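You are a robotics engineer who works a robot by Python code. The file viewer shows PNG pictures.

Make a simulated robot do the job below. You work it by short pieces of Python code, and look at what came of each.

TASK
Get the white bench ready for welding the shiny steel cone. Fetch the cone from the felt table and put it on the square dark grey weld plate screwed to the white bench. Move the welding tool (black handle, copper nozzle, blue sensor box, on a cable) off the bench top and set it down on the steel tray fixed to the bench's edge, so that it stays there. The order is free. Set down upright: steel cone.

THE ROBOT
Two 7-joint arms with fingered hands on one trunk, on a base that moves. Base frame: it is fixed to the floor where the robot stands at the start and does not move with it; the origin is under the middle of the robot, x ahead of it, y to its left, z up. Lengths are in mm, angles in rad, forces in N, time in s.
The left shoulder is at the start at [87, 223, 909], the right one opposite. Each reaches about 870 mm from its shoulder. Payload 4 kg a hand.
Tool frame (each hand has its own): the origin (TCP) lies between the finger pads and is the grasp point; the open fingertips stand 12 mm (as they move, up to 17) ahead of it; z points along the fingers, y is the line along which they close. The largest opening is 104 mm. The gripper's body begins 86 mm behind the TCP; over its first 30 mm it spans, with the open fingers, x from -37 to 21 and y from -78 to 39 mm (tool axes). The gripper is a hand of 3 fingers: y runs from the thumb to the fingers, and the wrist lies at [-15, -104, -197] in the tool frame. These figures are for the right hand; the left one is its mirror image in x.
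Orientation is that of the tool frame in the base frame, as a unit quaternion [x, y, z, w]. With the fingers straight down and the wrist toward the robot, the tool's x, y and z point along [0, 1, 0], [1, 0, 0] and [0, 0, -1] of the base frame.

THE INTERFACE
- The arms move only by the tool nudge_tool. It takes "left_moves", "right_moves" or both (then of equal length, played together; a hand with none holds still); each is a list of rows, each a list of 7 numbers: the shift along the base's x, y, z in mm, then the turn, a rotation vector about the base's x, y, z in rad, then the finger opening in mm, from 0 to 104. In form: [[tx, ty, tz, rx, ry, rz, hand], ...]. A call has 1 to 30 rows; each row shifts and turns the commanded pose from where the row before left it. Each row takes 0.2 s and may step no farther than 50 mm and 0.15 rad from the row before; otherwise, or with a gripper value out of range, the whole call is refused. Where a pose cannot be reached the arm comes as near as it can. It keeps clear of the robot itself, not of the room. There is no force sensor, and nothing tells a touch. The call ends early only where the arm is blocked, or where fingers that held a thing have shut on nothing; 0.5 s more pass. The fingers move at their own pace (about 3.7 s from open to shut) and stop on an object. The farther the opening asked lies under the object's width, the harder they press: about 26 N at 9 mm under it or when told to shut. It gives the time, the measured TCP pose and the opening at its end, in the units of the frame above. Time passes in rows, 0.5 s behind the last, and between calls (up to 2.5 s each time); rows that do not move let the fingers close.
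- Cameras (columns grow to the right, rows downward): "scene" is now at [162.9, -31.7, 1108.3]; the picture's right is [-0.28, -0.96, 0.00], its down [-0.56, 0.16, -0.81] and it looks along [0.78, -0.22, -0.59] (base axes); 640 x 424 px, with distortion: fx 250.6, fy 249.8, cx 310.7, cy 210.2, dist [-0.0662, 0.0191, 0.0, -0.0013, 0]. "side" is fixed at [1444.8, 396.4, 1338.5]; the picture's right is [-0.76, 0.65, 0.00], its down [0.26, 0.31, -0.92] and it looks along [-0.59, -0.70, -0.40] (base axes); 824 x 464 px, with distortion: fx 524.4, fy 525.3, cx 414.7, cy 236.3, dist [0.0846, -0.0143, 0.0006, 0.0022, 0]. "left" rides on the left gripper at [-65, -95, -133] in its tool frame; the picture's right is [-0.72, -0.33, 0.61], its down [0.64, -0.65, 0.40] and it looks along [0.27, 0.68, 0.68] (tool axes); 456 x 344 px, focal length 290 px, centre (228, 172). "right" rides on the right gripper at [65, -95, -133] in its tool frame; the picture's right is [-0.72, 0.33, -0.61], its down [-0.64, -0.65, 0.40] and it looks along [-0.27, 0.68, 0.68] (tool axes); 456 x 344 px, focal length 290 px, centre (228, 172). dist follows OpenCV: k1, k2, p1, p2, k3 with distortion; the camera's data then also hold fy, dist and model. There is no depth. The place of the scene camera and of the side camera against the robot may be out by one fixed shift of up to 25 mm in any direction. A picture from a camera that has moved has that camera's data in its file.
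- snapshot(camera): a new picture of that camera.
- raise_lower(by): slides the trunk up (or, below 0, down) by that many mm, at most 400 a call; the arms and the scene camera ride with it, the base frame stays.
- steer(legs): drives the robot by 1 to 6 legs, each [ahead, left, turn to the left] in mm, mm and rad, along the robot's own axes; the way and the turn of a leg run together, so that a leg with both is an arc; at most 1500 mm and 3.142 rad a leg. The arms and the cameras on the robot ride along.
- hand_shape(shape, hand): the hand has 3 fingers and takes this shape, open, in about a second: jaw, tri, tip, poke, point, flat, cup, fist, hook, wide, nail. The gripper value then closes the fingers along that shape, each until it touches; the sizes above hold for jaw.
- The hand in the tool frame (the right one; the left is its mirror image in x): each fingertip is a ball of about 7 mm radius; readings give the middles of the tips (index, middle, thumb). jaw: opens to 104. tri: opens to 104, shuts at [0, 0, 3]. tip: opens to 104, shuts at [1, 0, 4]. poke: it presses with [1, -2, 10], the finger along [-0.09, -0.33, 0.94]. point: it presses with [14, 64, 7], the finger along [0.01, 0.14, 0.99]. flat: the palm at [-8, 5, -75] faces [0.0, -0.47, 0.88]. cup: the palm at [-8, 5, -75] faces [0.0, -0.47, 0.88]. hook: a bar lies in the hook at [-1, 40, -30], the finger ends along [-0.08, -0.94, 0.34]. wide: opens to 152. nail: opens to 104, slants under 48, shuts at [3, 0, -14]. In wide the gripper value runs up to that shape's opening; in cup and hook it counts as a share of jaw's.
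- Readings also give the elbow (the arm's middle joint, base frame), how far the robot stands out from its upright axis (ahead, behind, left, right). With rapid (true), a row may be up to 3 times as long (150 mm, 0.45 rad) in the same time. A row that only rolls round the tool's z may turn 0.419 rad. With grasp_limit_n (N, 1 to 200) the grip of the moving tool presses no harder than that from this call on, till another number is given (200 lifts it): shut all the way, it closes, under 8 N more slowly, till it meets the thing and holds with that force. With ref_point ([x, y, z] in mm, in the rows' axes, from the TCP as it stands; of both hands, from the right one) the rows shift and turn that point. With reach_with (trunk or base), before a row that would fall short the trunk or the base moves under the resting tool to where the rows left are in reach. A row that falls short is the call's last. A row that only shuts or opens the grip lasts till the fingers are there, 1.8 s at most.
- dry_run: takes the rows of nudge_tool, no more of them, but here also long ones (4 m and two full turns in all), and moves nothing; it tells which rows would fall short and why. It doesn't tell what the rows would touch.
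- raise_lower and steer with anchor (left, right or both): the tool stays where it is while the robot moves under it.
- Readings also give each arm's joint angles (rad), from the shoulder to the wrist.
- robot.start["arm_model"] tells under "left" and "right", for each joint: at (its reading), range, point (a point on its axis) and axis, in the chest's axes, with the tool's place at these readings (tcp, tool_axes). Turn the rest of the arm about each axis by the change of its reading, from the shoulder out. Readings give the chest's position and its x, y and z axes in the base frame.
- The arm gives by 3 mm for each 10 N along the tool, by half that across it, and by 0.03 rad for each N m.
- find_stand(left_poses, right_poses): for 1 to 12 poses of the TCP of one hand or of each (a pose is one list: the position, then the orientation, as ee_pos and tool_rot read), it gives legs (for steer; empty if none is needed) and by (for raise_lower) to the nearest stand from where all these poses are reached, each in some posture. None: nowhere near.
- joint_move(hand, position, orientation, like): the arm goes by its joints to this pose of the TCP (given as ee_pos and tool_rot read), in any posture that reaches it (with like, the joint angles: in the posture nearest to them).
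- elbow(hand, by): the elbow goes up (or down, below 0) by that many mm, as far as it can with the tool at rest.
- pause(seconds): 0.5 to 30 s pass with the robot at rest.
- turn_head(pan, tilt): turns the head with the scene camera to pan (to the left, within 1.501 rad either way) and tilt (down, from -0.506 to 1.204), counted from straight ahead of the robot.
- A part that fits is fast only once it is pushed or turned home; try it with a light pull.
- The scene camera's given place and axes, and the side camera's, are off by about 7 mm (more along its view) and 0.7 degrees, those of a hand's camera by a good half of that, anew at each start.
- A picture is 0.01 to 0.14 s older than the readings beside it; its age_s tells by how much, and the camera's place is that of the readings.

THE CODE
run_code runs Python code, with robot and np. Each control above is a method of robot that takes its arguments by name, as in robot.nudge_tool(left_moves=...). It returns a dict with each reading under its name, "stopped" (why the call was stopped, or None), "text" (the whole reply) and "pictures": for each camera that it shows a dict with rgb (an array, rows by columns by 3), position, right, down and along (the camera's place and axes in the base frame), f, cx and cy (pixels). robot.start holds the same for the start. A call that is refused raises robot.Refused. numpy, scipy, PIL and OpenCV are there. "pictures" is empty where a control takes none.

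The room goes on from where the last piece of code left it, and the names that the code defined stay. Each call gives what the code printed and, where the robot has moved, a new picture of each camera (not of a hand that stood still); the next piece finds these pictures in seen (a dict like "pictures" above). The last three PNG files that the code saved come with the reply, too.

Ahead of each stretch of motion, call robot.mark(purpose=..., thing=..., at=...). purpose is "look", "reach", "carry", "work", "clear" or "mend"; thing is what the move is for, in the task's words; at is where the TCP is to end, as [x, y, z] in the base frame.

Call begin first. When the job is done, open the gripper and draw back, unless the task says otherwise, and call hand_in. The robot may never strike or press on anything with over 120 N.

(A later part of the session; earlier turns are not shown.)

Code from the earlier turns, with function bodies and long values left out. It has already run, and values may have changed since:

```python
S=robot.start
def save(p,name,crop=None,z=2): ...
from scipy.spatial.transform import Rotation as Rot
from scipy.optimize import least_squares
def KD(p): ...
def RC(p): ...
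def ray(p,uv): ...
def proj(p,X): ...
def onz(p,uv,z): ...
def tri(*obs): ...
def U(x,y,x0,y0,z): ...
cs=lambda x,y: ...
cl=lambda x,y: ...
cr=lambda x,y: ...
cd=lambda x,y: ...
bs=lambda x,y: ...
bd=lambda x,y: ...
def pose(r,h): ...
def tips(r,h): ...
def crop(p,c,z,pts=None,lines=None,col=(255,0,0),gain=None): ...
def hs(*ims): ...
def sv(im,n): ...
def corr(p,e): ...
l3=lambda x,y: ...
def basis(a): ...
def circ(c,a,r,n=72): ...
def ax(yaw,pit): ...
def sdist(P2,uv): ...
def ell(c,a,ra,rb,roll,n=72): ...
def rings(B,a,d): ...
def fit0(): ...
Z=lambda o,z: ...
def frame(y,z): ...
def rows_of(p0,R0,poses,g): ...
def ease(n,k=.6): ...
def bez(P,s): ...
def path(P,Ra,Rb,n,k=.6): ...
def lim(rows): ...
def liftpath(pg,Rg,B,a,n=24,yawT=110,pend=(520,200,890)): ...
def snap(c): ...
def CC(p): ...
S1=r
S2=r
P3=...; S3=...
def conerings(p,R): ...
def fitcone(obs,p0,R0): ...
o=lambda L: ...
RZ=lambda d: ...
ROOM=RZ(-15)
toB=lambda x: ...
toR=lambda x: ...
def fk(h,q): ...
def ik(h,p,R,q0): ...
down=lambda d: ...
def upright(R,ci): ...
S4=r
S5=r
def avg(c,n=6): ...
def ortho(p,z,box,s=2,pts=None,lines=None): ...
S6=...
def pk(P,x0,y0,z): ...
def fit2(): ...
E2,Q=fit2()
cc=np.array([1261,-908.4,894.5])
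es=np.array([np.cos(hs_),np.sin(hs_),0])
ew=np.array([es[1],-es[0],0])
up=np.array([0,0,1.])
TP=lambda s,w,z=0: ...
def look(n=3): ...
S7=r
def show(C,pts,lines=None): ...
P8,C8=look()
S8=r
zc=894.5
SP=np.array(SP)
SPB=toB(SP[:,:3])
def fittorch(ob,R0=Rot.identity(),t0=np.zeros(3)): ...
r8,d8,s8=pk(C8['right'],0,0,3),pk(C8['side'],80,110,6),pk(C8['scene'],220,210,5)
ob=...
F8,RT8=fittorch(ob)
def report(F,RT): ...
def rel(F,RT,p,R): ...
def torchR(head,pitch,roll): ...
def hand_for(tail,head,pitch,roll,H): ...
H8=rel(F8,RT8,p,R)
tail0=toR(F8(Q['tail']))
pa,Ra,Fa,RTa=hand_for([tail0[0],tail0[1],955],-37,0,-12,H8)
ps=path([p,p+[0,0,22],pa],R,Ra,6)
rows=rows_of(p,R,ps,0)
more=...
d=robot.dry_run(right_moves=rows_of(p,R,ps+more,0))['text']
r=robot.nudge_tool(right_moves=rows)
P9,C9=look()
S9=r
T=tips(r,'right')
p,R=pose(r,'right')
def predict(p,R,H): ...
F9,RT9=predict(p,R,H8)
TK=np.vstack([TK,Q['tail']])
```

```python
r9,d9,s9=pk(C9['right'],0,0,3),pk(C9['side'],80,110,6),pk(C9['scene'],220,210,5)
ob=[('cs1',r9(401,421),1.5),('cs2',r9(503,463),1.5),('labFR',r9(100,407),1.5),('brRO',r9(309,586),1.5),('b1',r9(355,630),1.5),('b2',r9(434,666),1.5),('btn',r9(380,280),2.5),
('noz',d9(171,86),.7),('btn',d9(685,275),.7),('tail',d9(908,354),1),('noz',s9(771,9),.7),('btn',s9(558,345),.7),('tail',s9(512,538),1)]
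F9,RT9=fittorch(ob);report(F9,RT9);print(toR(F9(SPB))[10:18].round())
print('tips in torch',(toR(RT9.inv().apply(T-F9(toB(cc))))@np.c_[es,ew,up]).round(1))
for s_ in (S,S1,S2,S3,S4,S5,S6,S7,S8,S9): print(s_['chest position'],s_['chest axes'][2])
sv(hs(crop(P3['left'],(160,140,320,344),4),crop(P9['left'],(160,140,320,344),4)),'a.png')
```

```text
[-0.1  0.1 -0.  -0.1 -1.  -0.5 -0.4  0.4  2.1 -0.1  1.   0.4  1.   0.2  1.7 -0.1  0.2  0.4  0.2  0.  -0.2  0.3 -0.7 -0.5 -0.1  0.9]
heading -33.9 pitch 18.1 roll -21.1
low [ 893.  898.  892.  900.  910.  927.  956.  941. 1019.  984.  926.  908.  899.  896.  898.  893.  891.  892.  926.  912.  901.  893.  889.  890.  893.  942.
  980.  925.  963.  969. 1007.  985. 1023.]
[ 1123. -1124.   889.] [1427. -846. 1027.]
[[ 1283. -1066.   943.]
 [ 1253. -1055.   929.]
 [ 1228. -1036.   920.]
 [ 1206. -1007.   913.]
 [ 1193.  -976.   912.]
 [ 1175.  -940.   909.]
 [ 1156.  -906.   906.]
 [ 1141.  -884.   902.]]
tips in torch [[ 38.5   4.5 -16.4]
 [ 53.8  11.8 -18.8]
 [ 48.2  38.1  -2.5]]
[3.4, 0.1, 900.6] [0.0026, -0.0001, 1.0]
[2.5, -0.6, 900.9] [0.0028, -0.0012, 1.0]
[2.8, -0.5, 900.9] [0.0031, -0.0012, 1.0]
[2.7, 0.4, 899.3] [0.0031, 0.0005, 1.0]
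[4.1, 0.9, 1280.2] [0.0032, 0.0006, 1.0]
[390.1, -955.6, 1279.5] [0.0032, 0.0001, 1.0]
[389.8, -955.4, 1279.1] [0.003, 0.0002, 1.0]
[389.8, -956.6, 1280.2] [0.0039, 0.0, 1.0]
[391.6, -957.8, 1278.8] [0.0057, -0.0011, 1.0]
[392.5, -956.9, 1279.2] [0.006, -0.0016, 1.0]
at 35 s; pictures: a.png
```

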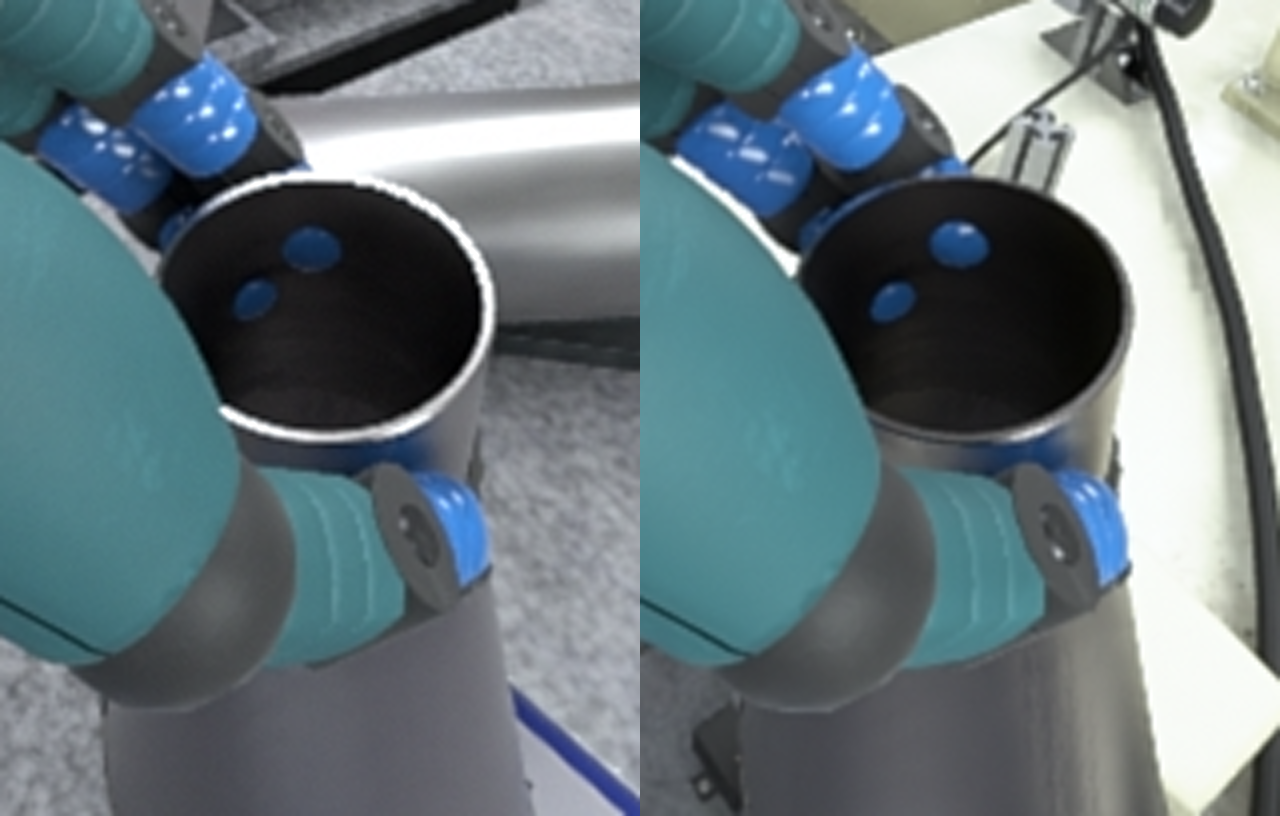

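```python
p,R=pose(r,'right');H9=rel(F9,RT9,p,R);tail0=toR(F9(Q['tail']));print(tail0)
def hand_RT(tail,RT,H):
    c=toB(tail)+RT.apply(toB(es*138));return c+RT.apply(H[0]),RT*H[1]
ps=[hand_RT(bez([tail0,[1122,-856,905],[1126,-840,905],[1131,-836,885]],s),RZ(-55*s)*RT9,H9) for s in ease(14,.8)]
for q_,R_ in ps[1::2]:
    F,RT=predict(q_,R_,H9);X=toR(F(SPB));m=X[:,0]+SP[:,3]>1187
    print(toR(q_).round(),(X[m,2]-SP[m,3]).min().round() if m.any() else None)
report(F,RT)
rows=rows_of(p,R,ps,0);print(lim(rows))
d=robot.dry_run(right_moves=rows)['text'];print(d)
if d.startswith('every row'):
    r=robot.nudge_tool(right_moves=rows);print(r['text'])
    P10,C10=look();S10=r;T=tips(r,'right');p,R=pose(r,'right')
    F10,RT10=predict(p,R,H9);show(C10,F10(TK))
```

```text
[1131.853 -854.709  902.295]
[1261. -978.  945.] 897.0
[1241. -994.  945.] 900.0
[ 1213. -1008.   945.] 911.0
[ 1182. -1016.   942.] 925.0
[ 1152. -1019.   937.] 977.0
[ 1129. -1017.   931.] None
[ 1118. -1016.   927.] None
heading -88.9 pitch 18.1 roll -21.1
low [ 876.  881.  874.  883.  893.  910.  939.  923. 1002.  966.  909.  891.  882.  879.  881.  876.  873.  875.  908.  895.  884.  876.  872.  873.  876.  925.
  963.  908.  946.  952.  989.  968. 1006.]
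[ 1011. -1207.   872.] [1165. -827. 1010.]
(14, np.float64(16.3), np.float64(0.095))
every row is in reach
right fingertips at the last pose, as now bent (base frame): [[836.0, -1268.0, 924.0], [826.0, -1282.0, 924.0], [799.0, -1267.0, 927.0]]
t: 38.0
left_ee_pos: [903.8, -751.2, 1270.0]
left_tool_rot: [0.284, 0.851, -0.142, 0.418]
left_grip_width: 35.8
left_shape: jaw
left_fingertips: [[-6.0, 24.9, 3.7], [10.7, 27.1, 2.7], [0.0, -26.2, 3.0]]
left_joint angles: [0.789, 1.26, -0.291, 2.513, 0.801, -1.688, 2.337]
left_elbow: [619.5, -452.2, 1254.7]
right_ee_pos: [816.2, -1269.8, 927.9]
right_tool_rot: [0.786, 0.611, 0.046, -0.087]
right_grip_width: 17.8
right_shape: jaw
right_fingertips: [[7.3, 14.7, 1.5], [-9.5, 8.4, -0.5], [-7.0, -13.3, 0.4]]
right_joint angles: [-0.223, 0.679, 0.072, 2.279, 0.559, -1.382, 0.642]
right_elbow: [417.9, -1385.5, 1032.3]
right joints allow a turn about the tool's z of: [0.873, -3.84]
trunk travel left (down, up): [-695.0, 245.0]
robot x, y, heading: [387.6, -955.2, 0.012]
stands out: [552.0, 330.0, 572.0, 505.0]
chest position: [390.5, -958.1, 1279.8]
chest axes: [[0.9999, 0.0117, -0.0044], [-0.0117, 0.9999, 0.0015], [0.0044, -0.0014, 1.0]]
head pan, tilt: [-0.279, 0.625]
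at 38 s; pictures: scene, right, side, a.png, b.png, c.png
```

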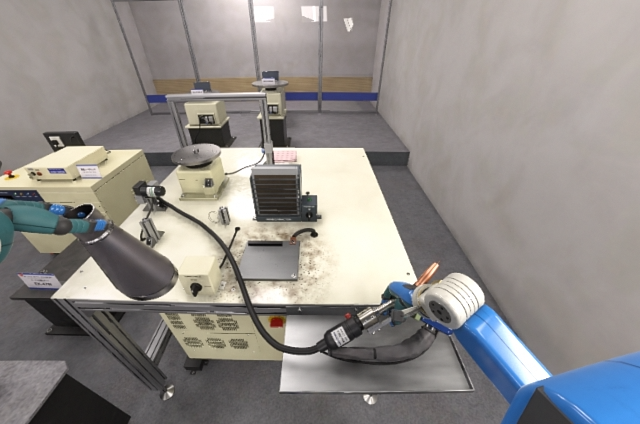

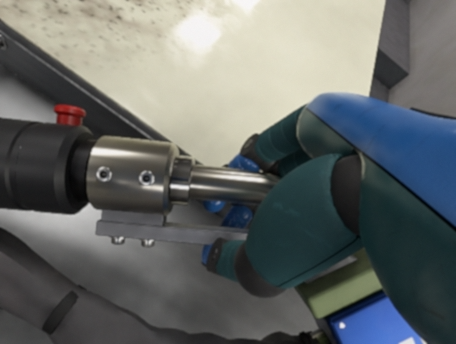

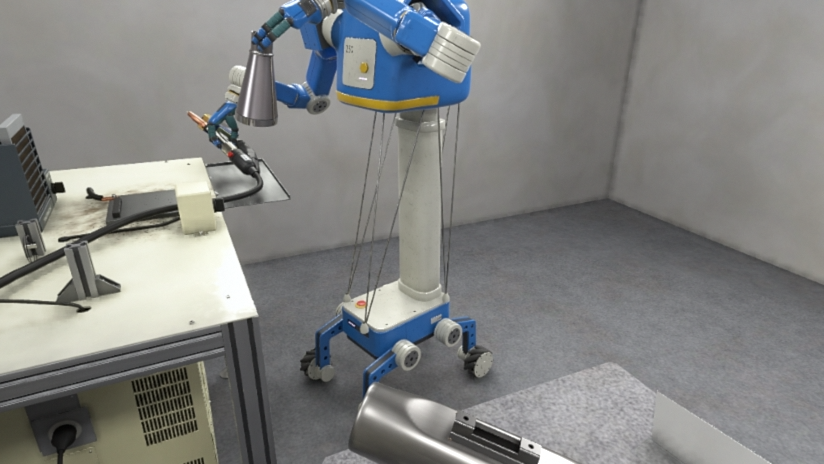

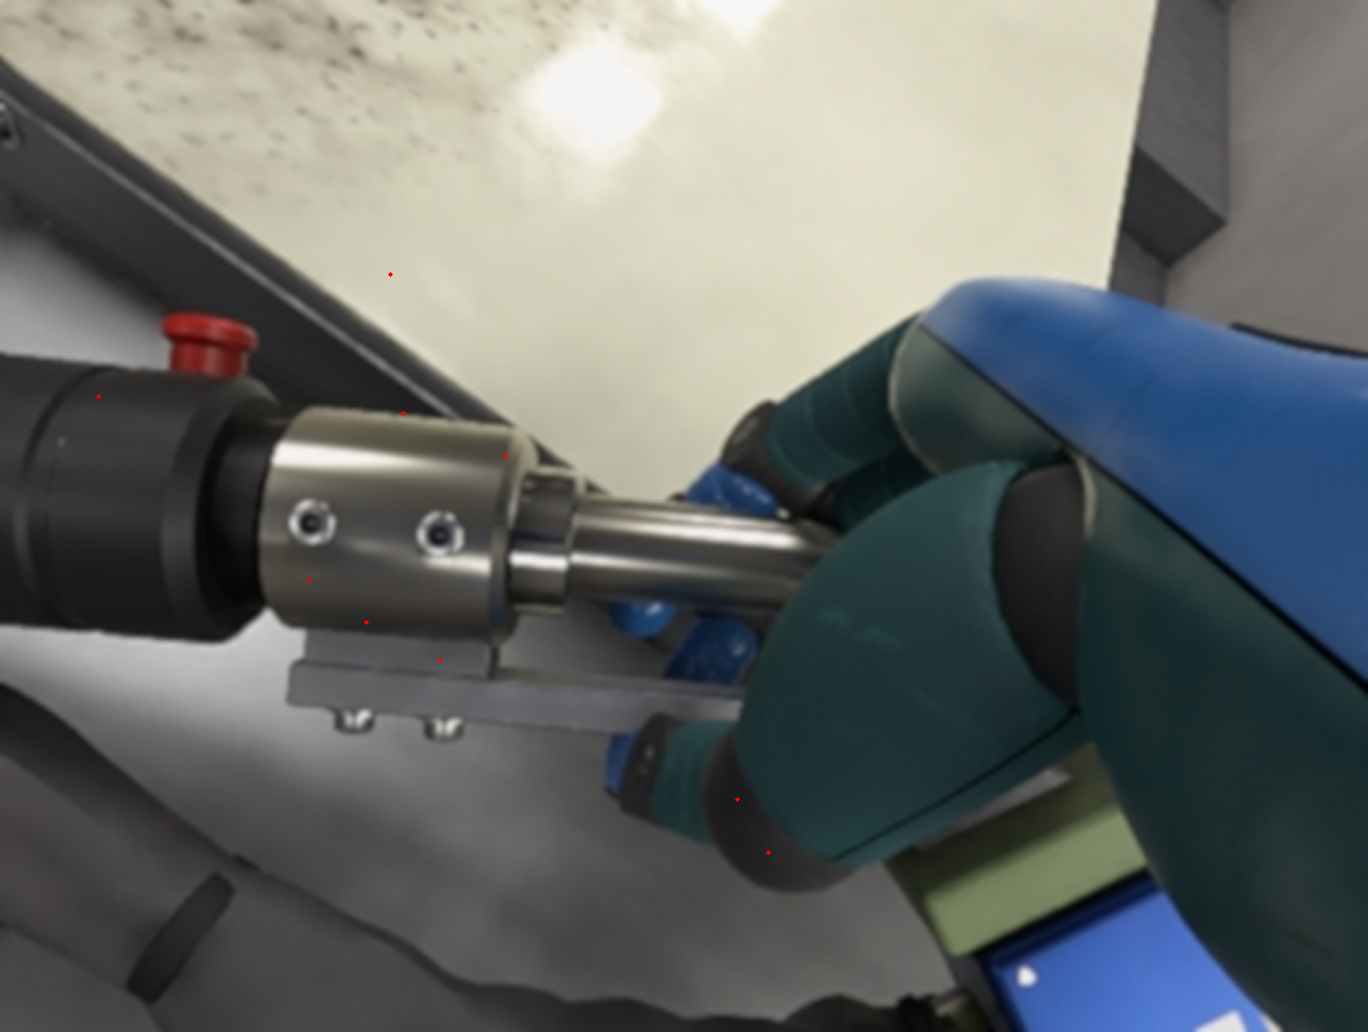

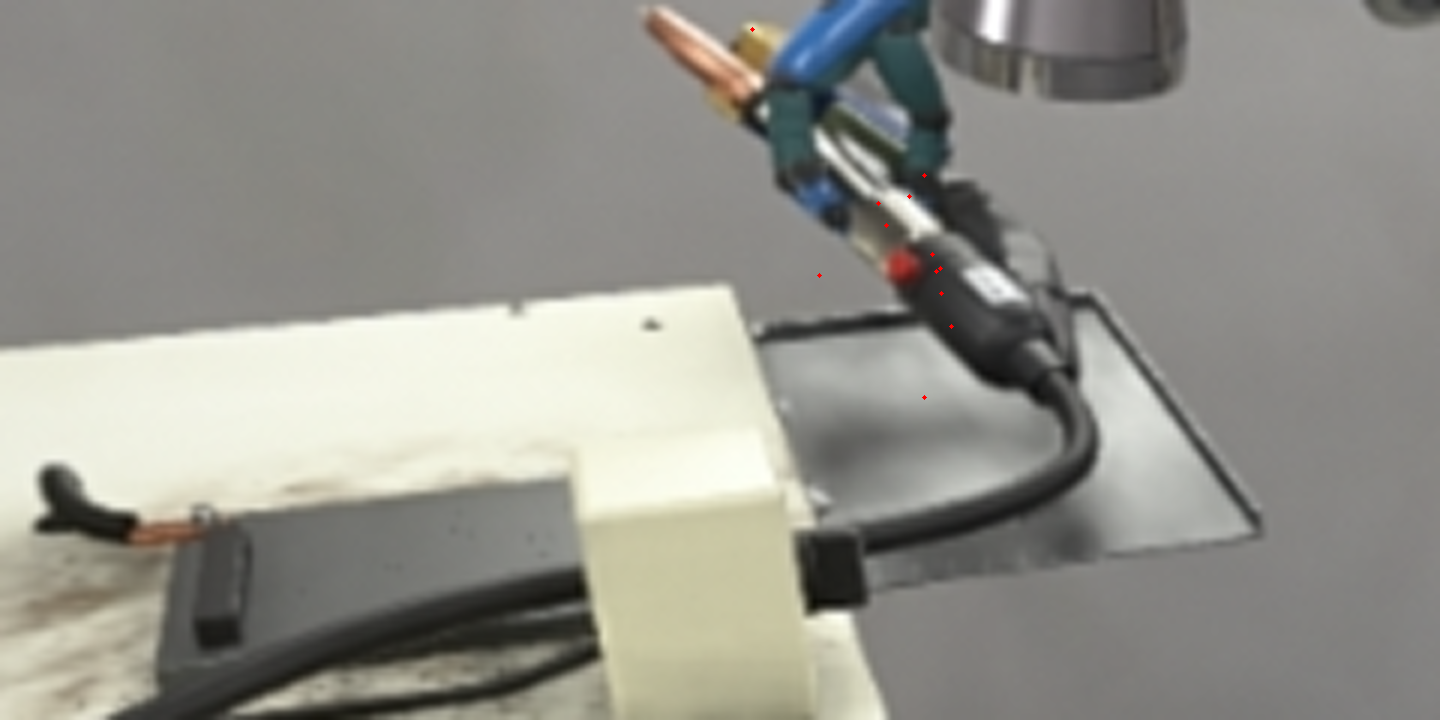

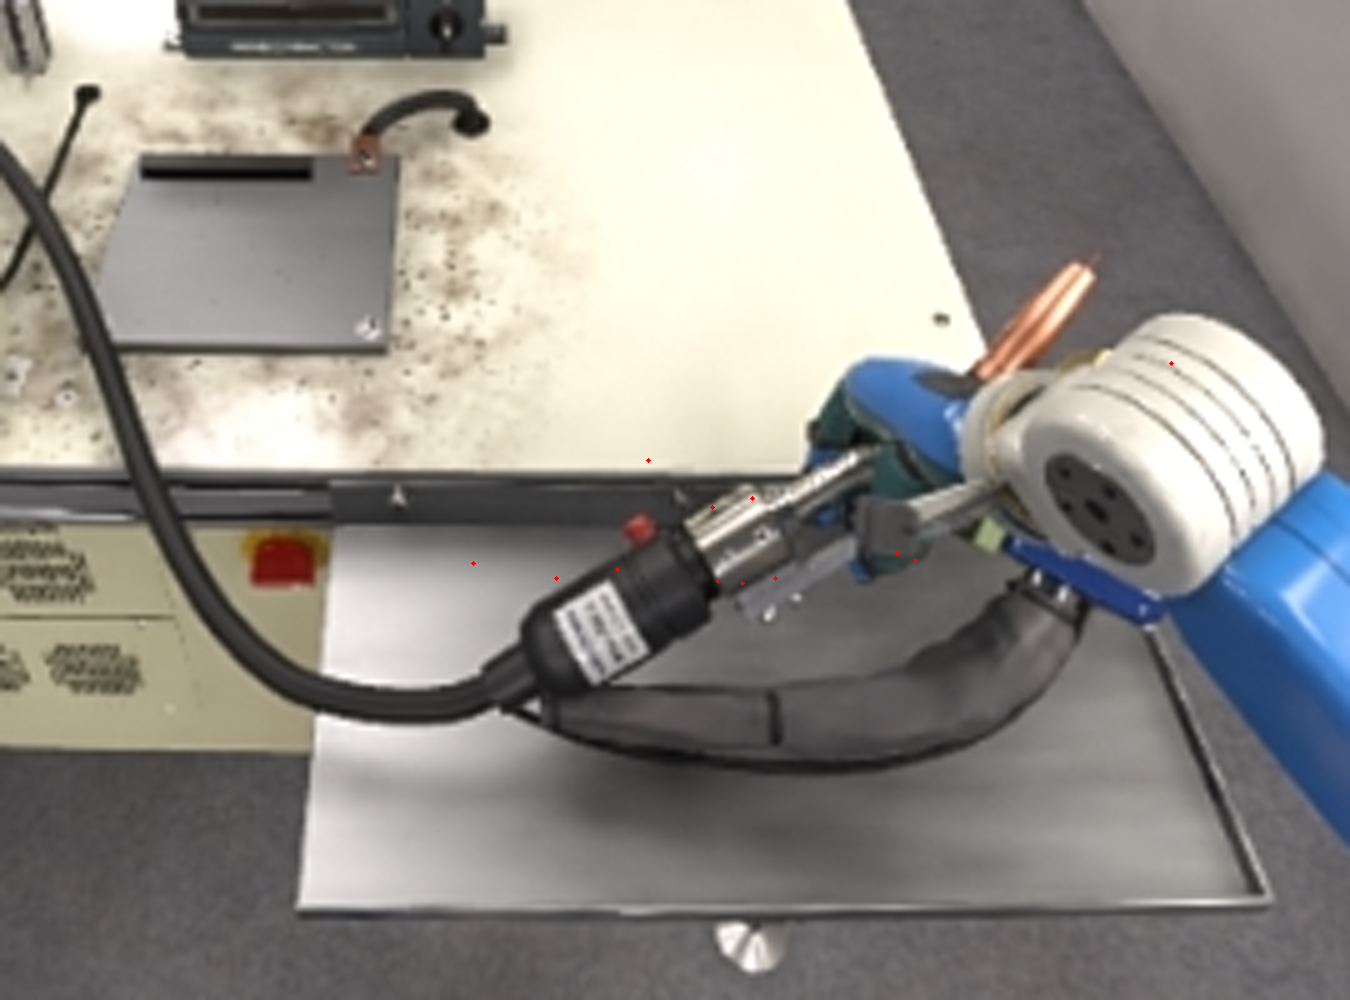

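```python
r_,d_,s_=pk(C10['right'],0,0,3),pk(C10['side'],80,110,6),pk(C10['scene'],220,210,5)
ob=[('cs1',r_(311,523),1.5),('cs2',r_(440,534),1.5),('brRO',r_(288,701),1.5),('b1',r_(353,722),1.5),('b2',r_(444,729),1.5),('btn',r_(210,326),2.5),
('noz',d_(650,12),.7),('btn',d_(897,265),.7),('tail',d_(1047,382),1),('noz',s_(1087,267),.7),('btn',s_(636,522),.7),('tail',s_(492,686),1)]
F10,RT10=fittorch(ob,RT10,F10(toB(cc))-toB(cc));report(F10,RT10);print(toR(F10(SPB)).round())
print('tips in torch',(toR(RT10.inv().apply(T-F10(toB(cc))))@np.c_[es,ew,up]).round(1))
def curve3d(c1,pts1,c2,pts2):
    P2=np.array(pts2,float);P2=np.vstack([np.linspace(a_,b_,30) for a_,b_ in zip(P2,P2[1:])]);out=[]
    for u in pts1:
        zs=np.arange(815,960,1.);X=np.array([onz(c1,u,z) for z in zs]);uv=proj(c2,X)
        dd=np.linalg.norm(uv[:,None]-P2[None],axis=2).min(1);i=dd.argmin();out.append([*toR(X[i]),dd[i]])
    return np.array(out)
print(curve3d(C10['scene'],[s_(*u)[1] for u in [(420,705),(330,695),(250,645),(190,560),(145,465),(110,370),(75,285),(35,205),(0,160)]],C10['side'],[d_(*u)[1] for u in [(1047,382),(1075,410),(1082,445),(1060,480),(980,510),(870,535),(720,560),(580,583),(450,607),(300,655),(130,718),(-60,790)]]).round())
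sv(crop(C10['scene'],(120,170,490,410),4),'a.png');sv(crop(C10['side'],(0,100,320,340),4),'b.png');sv(crop(C10['left'],(156,60,456,344),3),'c.png')
```

```text
[-0.2 -0.4 -0.1 -0.1 -0.9  0.9  1.2 -1.3  0.9  0.   0.8  0.1  2.2  0.3  0.5 -0.3  1.4  0.5 -0.4  0.4 -0.2 -0.3 -0.1  0.7]
heading -68.6 pitch 21.4 roll -27.6
low [ 872.  878.  873.  883.  894.  914.  946.  928. 1020.  979.  908.  888.  877.  874.  876.  872.  869.  870.  904.  888.  875.  867.  863.  865.  870.  931.
  966.  908.  943.  961.  996.  983. 1018.]
[ 1018. -1209.   863.] [1208. -835. 1028.]
[[ 1067.  -844.   881.]
 [ 1073.  -860.   888.]
 [ 1080.  -879.   896.]
 [ 1090.  -903.   906.]
 [ 1100.  -929.   917.]
 [ 1113.  -963.   932.]
 [ 1134. -1015.   954.]
 [ 1124.  -916.   932.]
 [ 1204. -1143.  1024.]
 [ 1165. -1089.   989.]
 [ 1077. -1103.   925.]
 [ 1059. -1078.   909.]
 [ 1049. -1048.   898.]
 [ 1047. -1012.   891.]
 [ 1052.  -979.   890.]
 [ 1057.  -939.   888.]
 [ 1059.  -900.   884.]
 [ 1059.  -873.   880.]
 [ 1052. -1101.   907.]
 [ 1035. -1074.   891.]
 [ 1024. -1039.   878.]
 [ 1021.  -994.   870.]
 [ 1025.  -946.   866.]
 [ 1038.  -897.   868.]
 [ 1052.  -857.   873.]
 [ 1128. -1082.   932.]
 [ 1103. -1077.   967.]
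 [ 1082. -1153.   909.]
 [ 1057. -1148.   944.]
 [ 1145. -1208.   962.]
 [ 1120. -1203.   997.]
 [ 1187. -1152.   984.]
 [ 1162. -1147.  1019.]]
tips in torch [[ 42.4  10.4 -19.7]
 [ 54.9  23.3 -18.6]
 [ 46.1  37.8  -4.7]]
[[1064. -810.  872.    0.]
 [1068. -766.  873.    0.]
 [1077. -729.  904.    0.]
 [1139. -686.  872.    0.]
 [1191. -653.  879.    0.]
 [1250. -622.  887.    0.]
 [1307. -589.  897.    0.]
 [1372. -547.  902.    0.]
 [1414. -512.  903.    0.]]
at 38 s; pictures: a.png, b.png, c.png
```

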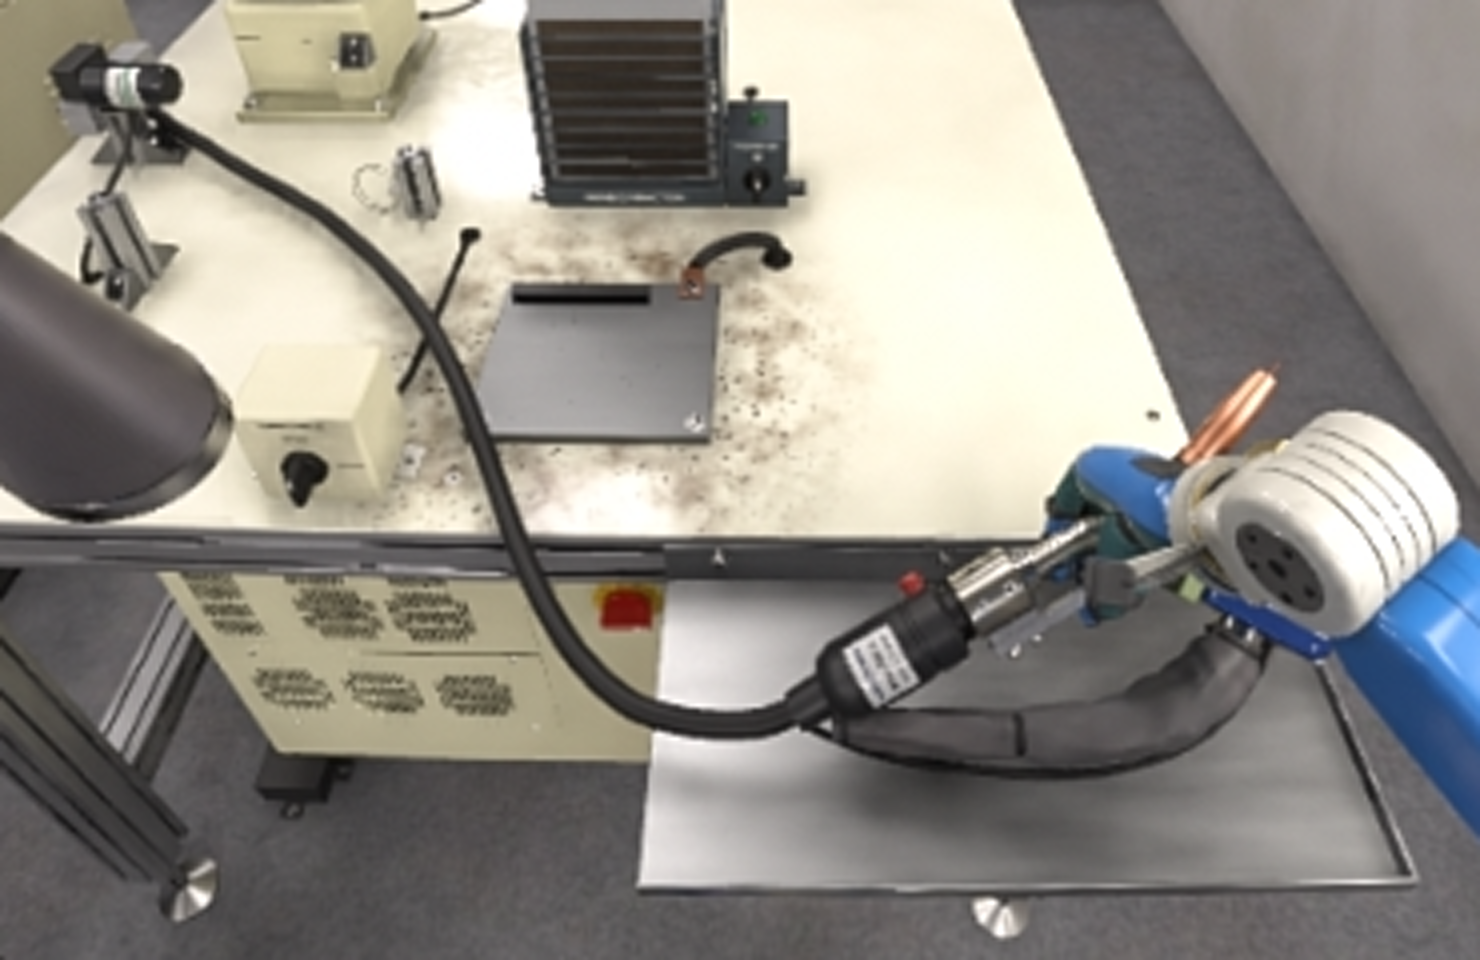

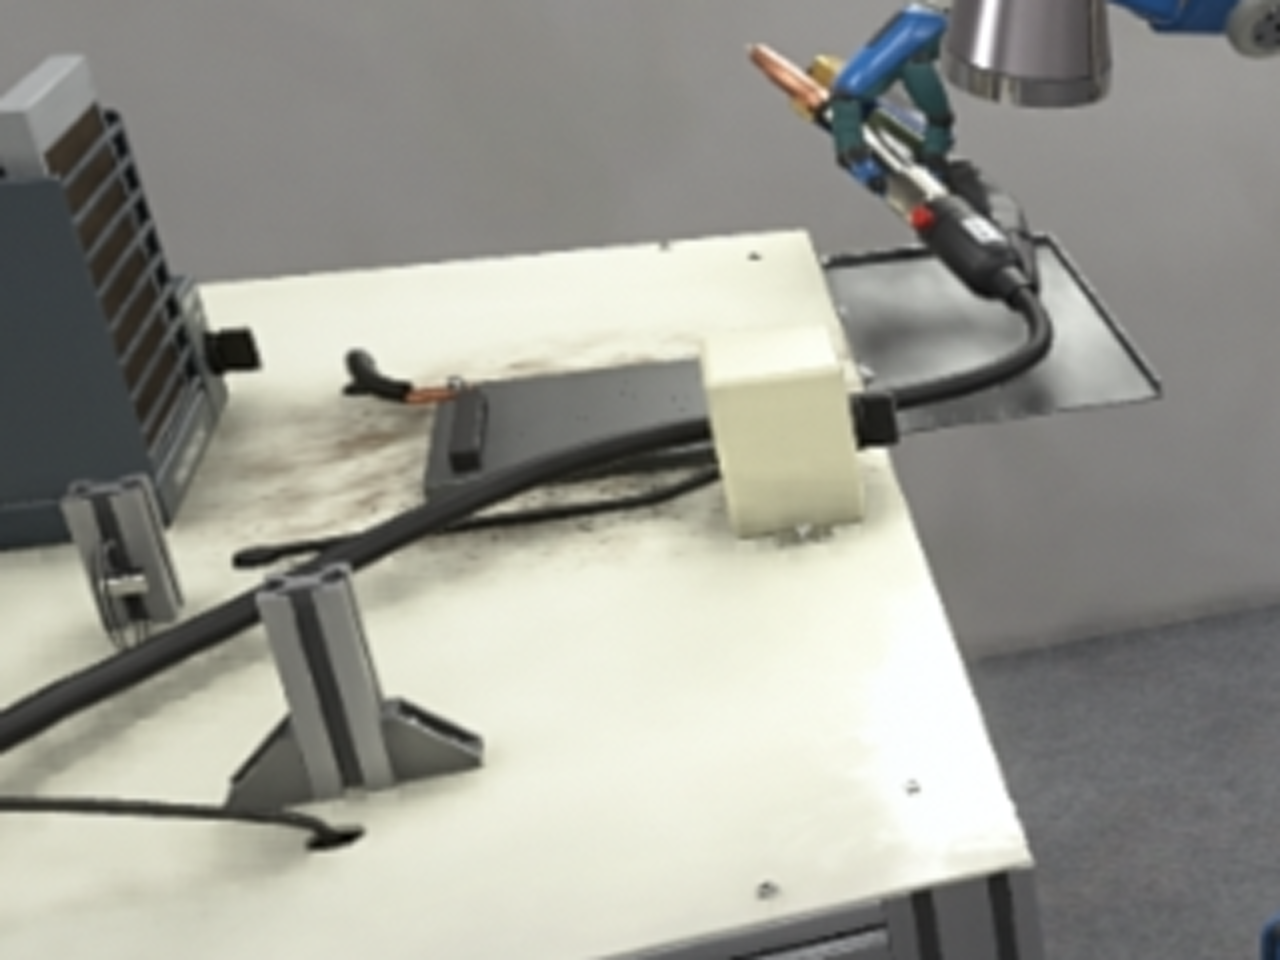

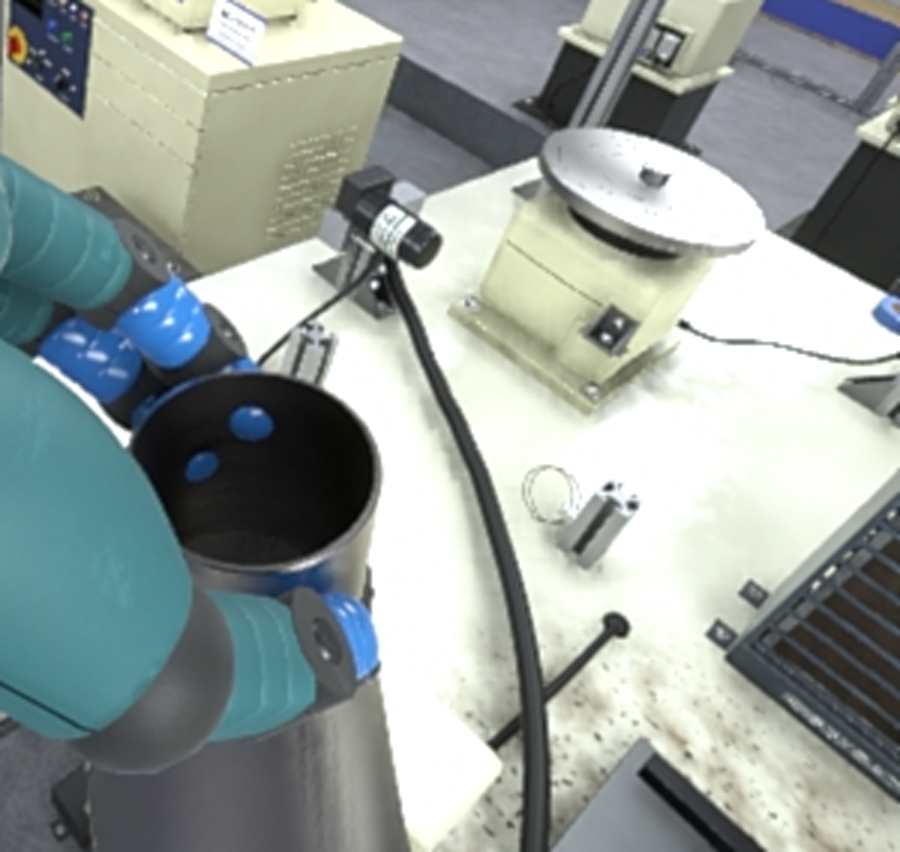

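```python
p,R=pose(r,'right');H10=rel(F10,RT10,p,R)
piv=F10(toB(TP(50,0)));print(toR(piv),toR(p))
ps=[(piv+toB([8*s,-4*s,-18*s*s])+RZ(-23*s).apply(p-piv),RZ(-23*s)*R) for s in ease(7,.8)]
rows=rows_of(p,R,ps,0);print(lim(rows))
d=robot.dry_run(right_moves=rows+[[0,0,-72,0,0,0,0]])['text'];print(d)
if d.startswith('every row'):
    r=robot.nudge_tool(right_moves=rows);print(r['text'])
    P11,C11=look();S11=r;T=tips(r,'right');p,R=pose(r,'right')
    F11,RT11=predict(p,R,H10);show(C11,F11(TK))
```

```text
[ 1130.374 -1006.826   950.003] [ 1117.037 -1015.285   927.9  ]
(7, np.float64(4.8), np.float64(0.08))
every row is in reach
right fingertips at the last pose, as now bent (base frame): [[838.0, -1273.0, 835.0], [822.0, -1282.0, 835.0], [807.0, -1267.0, 836.0]]
t: 40.8
left_ee_pos: [903.8, -750.9, 1269.9]
left_tool_rot: [0.284, 0.851, -0.142, 0.418]
left_grip_width: 35.5
left_shape: jaw
left_fingertips: [[-3.0, 26.7, 3.6], [9.6, 28.1, 3.7], [0.0, -26.2, 3.0]]
left_joint angles: [0.787, 1.26, -0.291, 2.513, 0.799, -1.688, 2.339]
left_elbow: [619.5, -452.2, 1254.7]
right_ee_pos: [822.0, -1269.5, 909.8]
right_tool_rot: [0.891, 0.444, 0.061, -0.076]
right_grip_width: 15.9
right_shape: jaw
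right_fingertips: [[5.1, 7.4, -0.1], [-9.9, 9.4, -0.1], [-11.4, -11.8, -0.2]]
right_joint angles: [-0.19, 0.525, -0.019, 2.281, 0.194, -1.527, 0.969]
right_elbow: [425.9, -1336.7, 1005.4]
right joints allow a turn about the tool's z of: [0.698, -4.363]
trunk travel left (down, up): [-695.0, 245.0]
robot x, y, heading: [387.6, -955.2, 0.012]
stands out: [552.0, 330.0, 572.0, 458.0]
chest position: [390.5, -957.8, 1279.8]
chest axes: [[0.9999, 0.0117, -0.0043], [-0.0117, 0.9999, 0.0012], [0.0043, -0.0012, 1.0]]
head pan, tilt: [-0.279, 0.625]
at 41 s; pictures: scene, right, side, a.png, b.png, c.png
```

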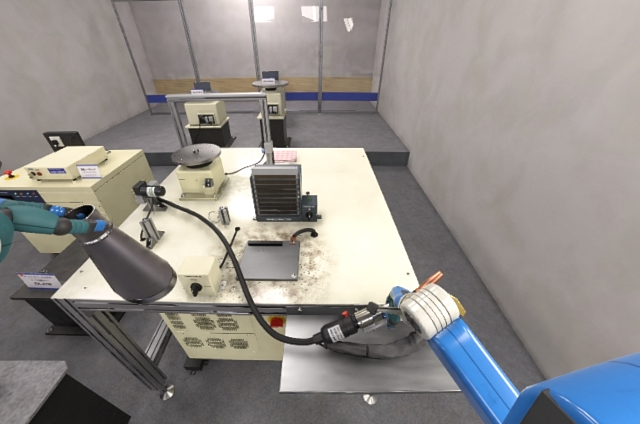

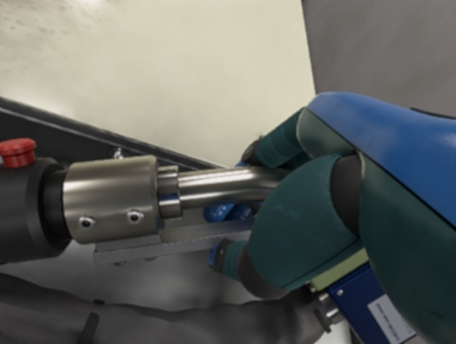

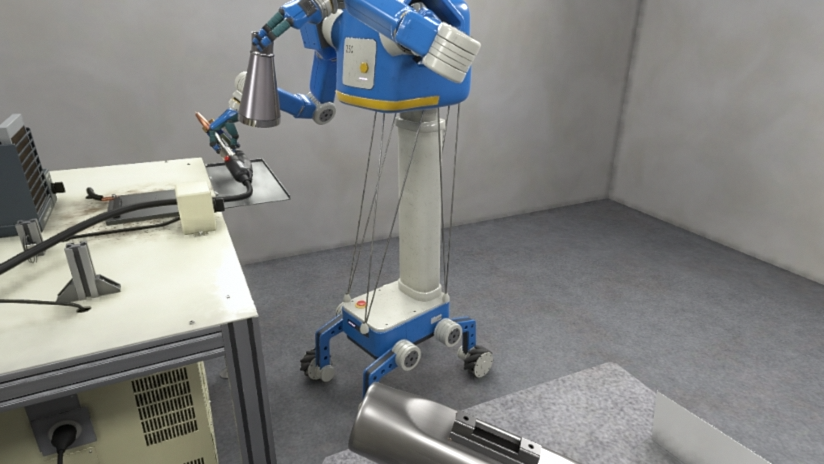

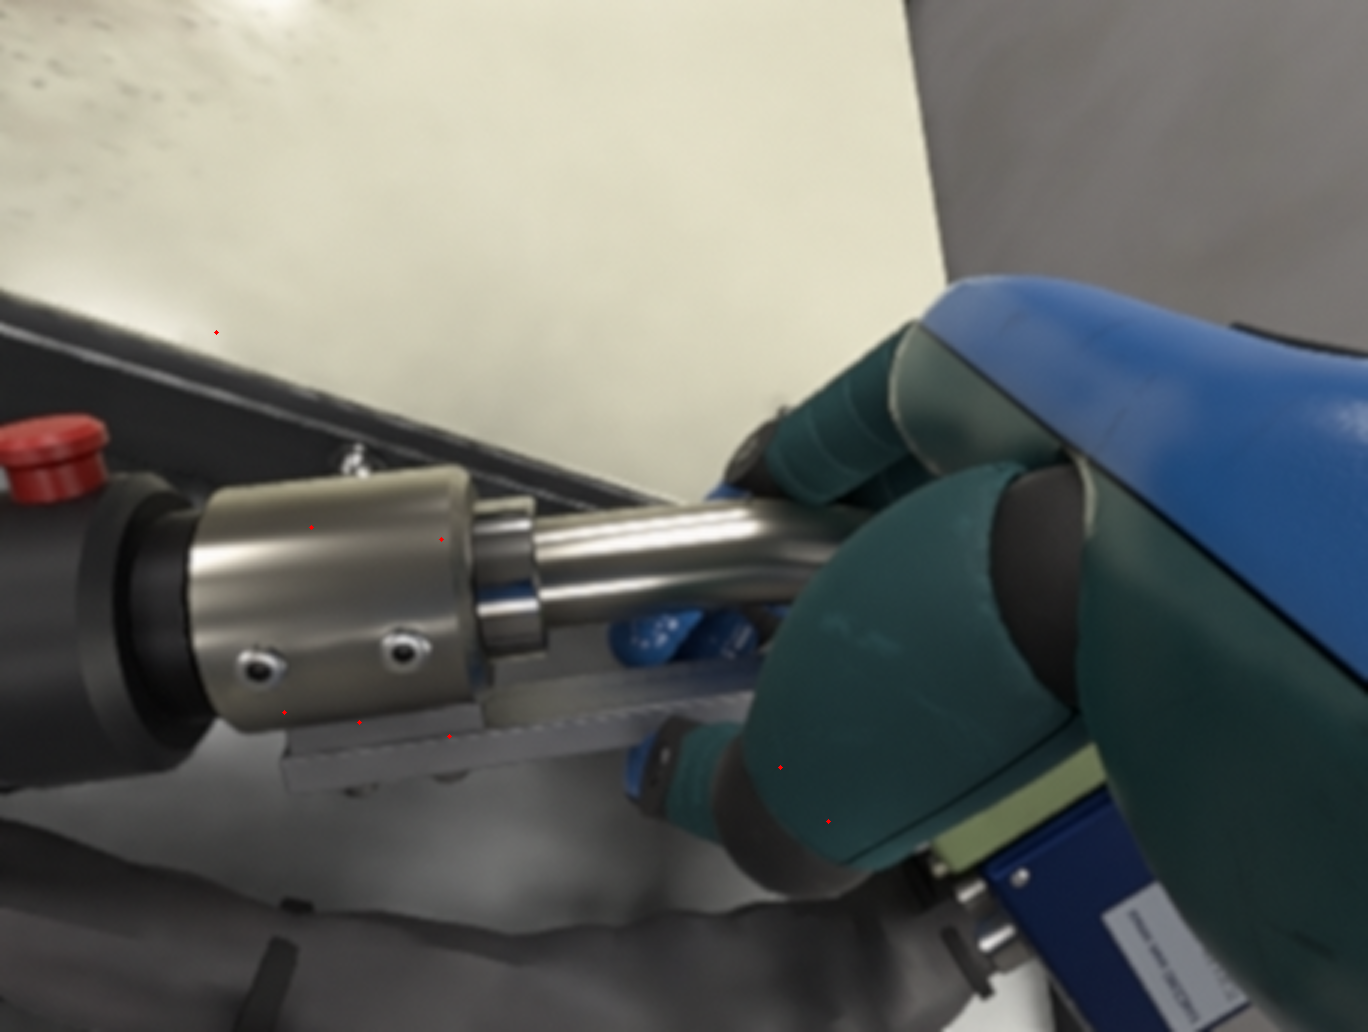

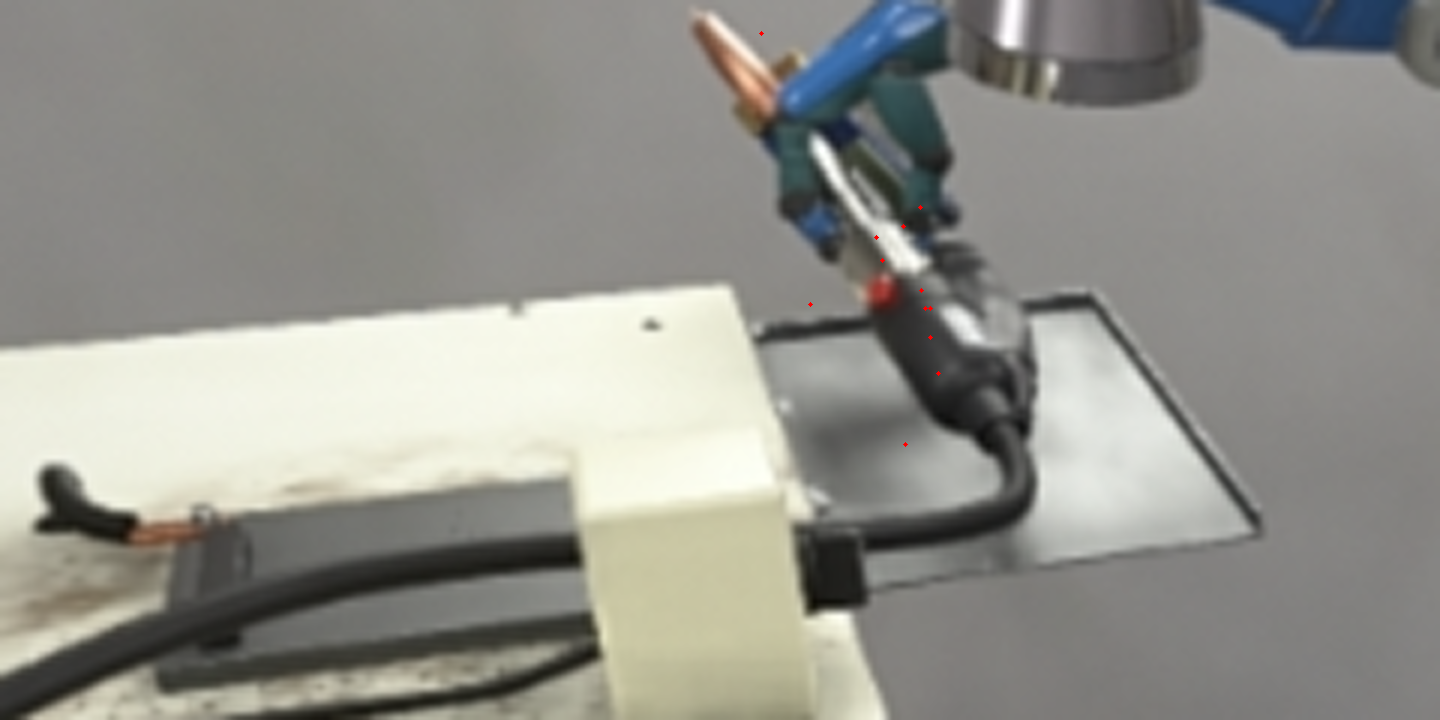

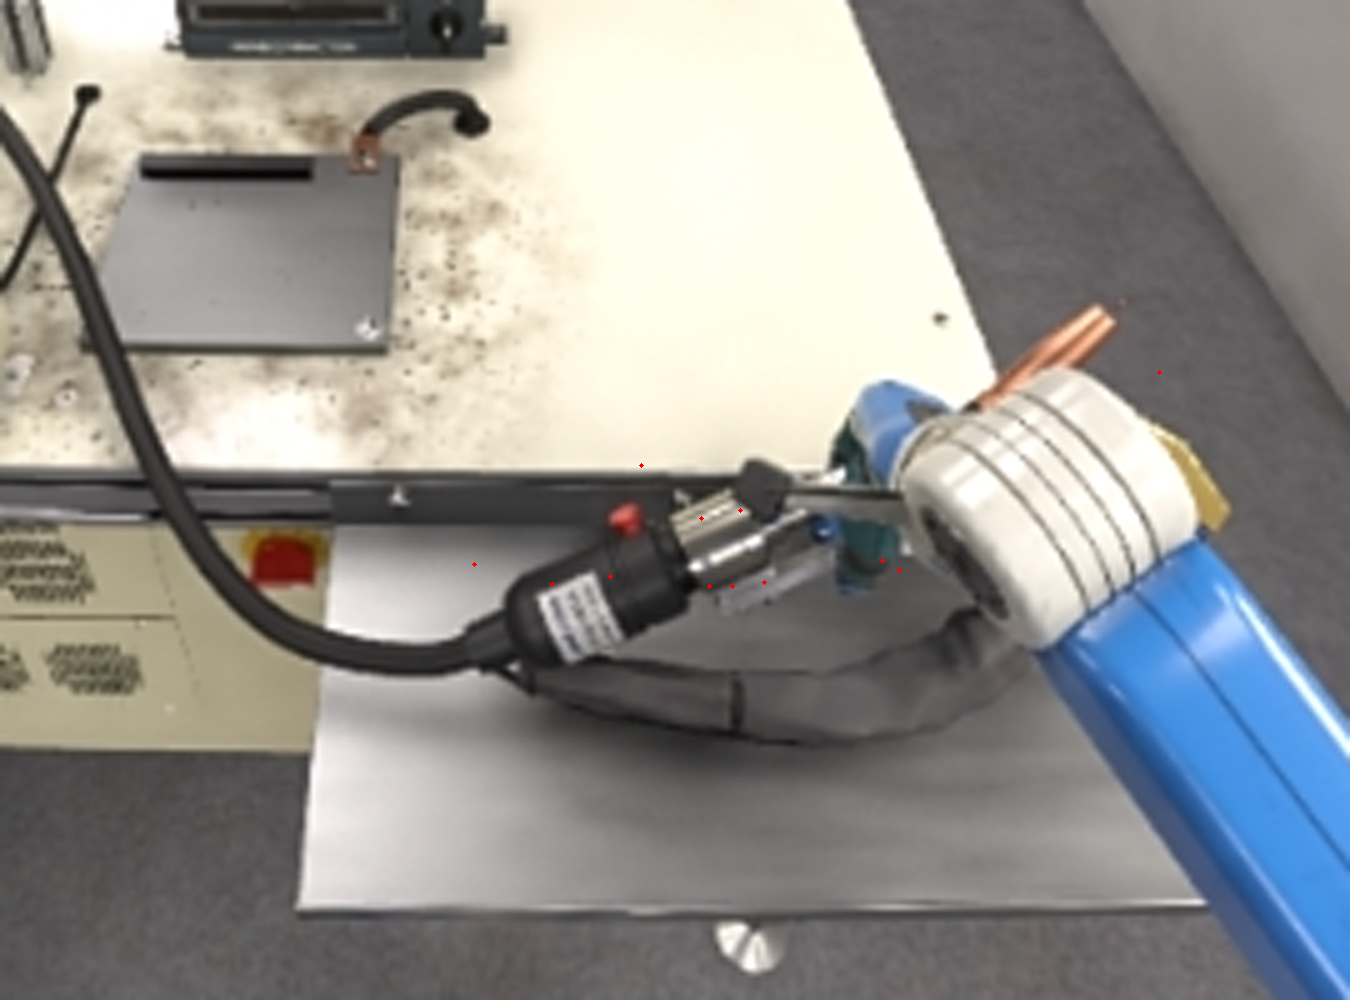

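```python
r_,d_,s_=pk(C11['right'],0,0,3),pk(C11['side'],80,110,6),pk(C11['scene'],220,210,5)
ob=[('cs1',r_(259,669),1.5),('cs2',r_(404,651),1.5),('brRO',r_(286,790),1.5),('btn',r_(48,432),2.5),
('noz',d_(700,16),.7),('btn',d_(878,290),.7),('tail',d_(1001,437),1),('noz',s_(1108,315),.7),('btn',s_(624,513),.7),('tail',s_(472,648),1)]
F11,RT11=fittorch(ob,RT11,F11(toB(cc))-toB(cc));report(F11,RT11);print(toR(F11(SPB)).round().tolist())
print('tips in torch',(toR(RT11.inv().apply(T-F11(toB(cc))))@np.c_[es,ew,up]).round(1))
print('tips room',toR(T),'tool axes room',(ROOM.inv()*R).as_matrix().T)
print(curve3d(C11['scene'],[s_(*u)[1] for u in [(420,660),(330,648),(250,595),(190,525),(150,450),(118,370),(85,285),(45,195),(0,120)]],C11['side'],[d_(*u)[1] for u in [(1001,437),(1017,475),(1005,510),(960,525),(870,535),(720,543),(580,550),(450,557),(300,588),(150,637),(0,705)]]).round())
sv(hs(crop(P10['left'],(160,140,320,344),4),crop(P11['left'],(160,140,320,344),4)),'a.png')
sv(hs(crop(P10['side'],(220,10,320,140),6),crop(P11['side'],(220,10,320,140),6)),'b.png')
```

```text
[ 0.  -0.  -0.2  0.6  0.7  0.4 -0.  -0.7  1.5  1.  -0.2 -0.1 -0.2  0.1 -0.5 -1.2 -0.5 -0.8 -0.1 -0.2]
heading -77.5 pitch 23.3 roll -42.2
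low [ 852.  858.  853.  865.  876.  897.  931.  917. 1014.  967.  874.  851.  840.  838.  844.  843.  843.  846.  864.  846.  833.  826.  826.  835.  845.  912.
  939.  874.  901.  939.  966.  974. 1001.]
[ 1048. -1206.   826.] [1185. -826. 1022.]
[[1098.0, -835.0, 861.0], [1101.0, -851.0, 868.0], [1106.0, -870.0, 876.0], [1111.0, -896.0, 888.0], [1117.0, -922.0, 899.0], [1125.0, -958.0, 915.0], [1137.0, -1012.0, 939.0], [1136.0, -911.0, 921.0], [1181.0, -1145.0, 1018.0], [1155.0, -1089.0, 977.0], [1087.0, -1096.0, 891.0], [1075.0, -1069.0, 872.0], [1070.0, -1038.0, 861.0], [1070.0, -1002.0, 855.0], [1077.0, -969.0, 858.0], [1083.0, -929.0, 859.0], [1088.0, -890.0, 858.0], [1090.0, -864.0, 856.0], [1068.0, -1092.0, 867.0], [1057.0, -1063.0, 849.0], [1051.0, -1027.0, 836.0], [1052.0, -982.0, 829.0], [1059.0, -934.0, 829.0], [1072.0, -886.0, 838.0], [1086.0, -847.0, 848.0], [1135.0, -1077.0, 913.0], [1102.0, -1072.0, 940.0], [1095.0, -1145.0, 875.0], [1062.0, -1141.0, 902.0], [1139.0, -1205.0, 940.0], [1106.0, -1200.0, 967.0], [1175.0, -1152.0, 975.0], [1142.0, -1148.0, 1002.0]]
tips in torch [[ 47.1  22.5 -13.6]
 [ 58.1  32.9 -14. ]
 [ 48.9  41.3   3.3]]
tips room [[ 1131.337 -1011.589   910.195]
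 [ 1127.553 -1025.97    907.391]
 [ 1107.345 -1019.573   908.947]] tool axes room [[ 0.376  0.91   0.176]
 [ 0.927 -0.367 -0.081]
 [-0.009  0.194 -0.981]]
[[1096. -808.  851.    0.]
 [1105. -761.  845.    2.]
 [1126. -718.  859.    0.]
 [1161. -682.  869.    0.]
 [1200. -654.  881.    0.]
 [1245. -629.  894.    0.]
 [1297. -599.  908.    0.]
 [1361. -561.  922.    0.]
 [1432. -511.  924.    0.]]
at 41 s; pictures: a.png, b.png
```

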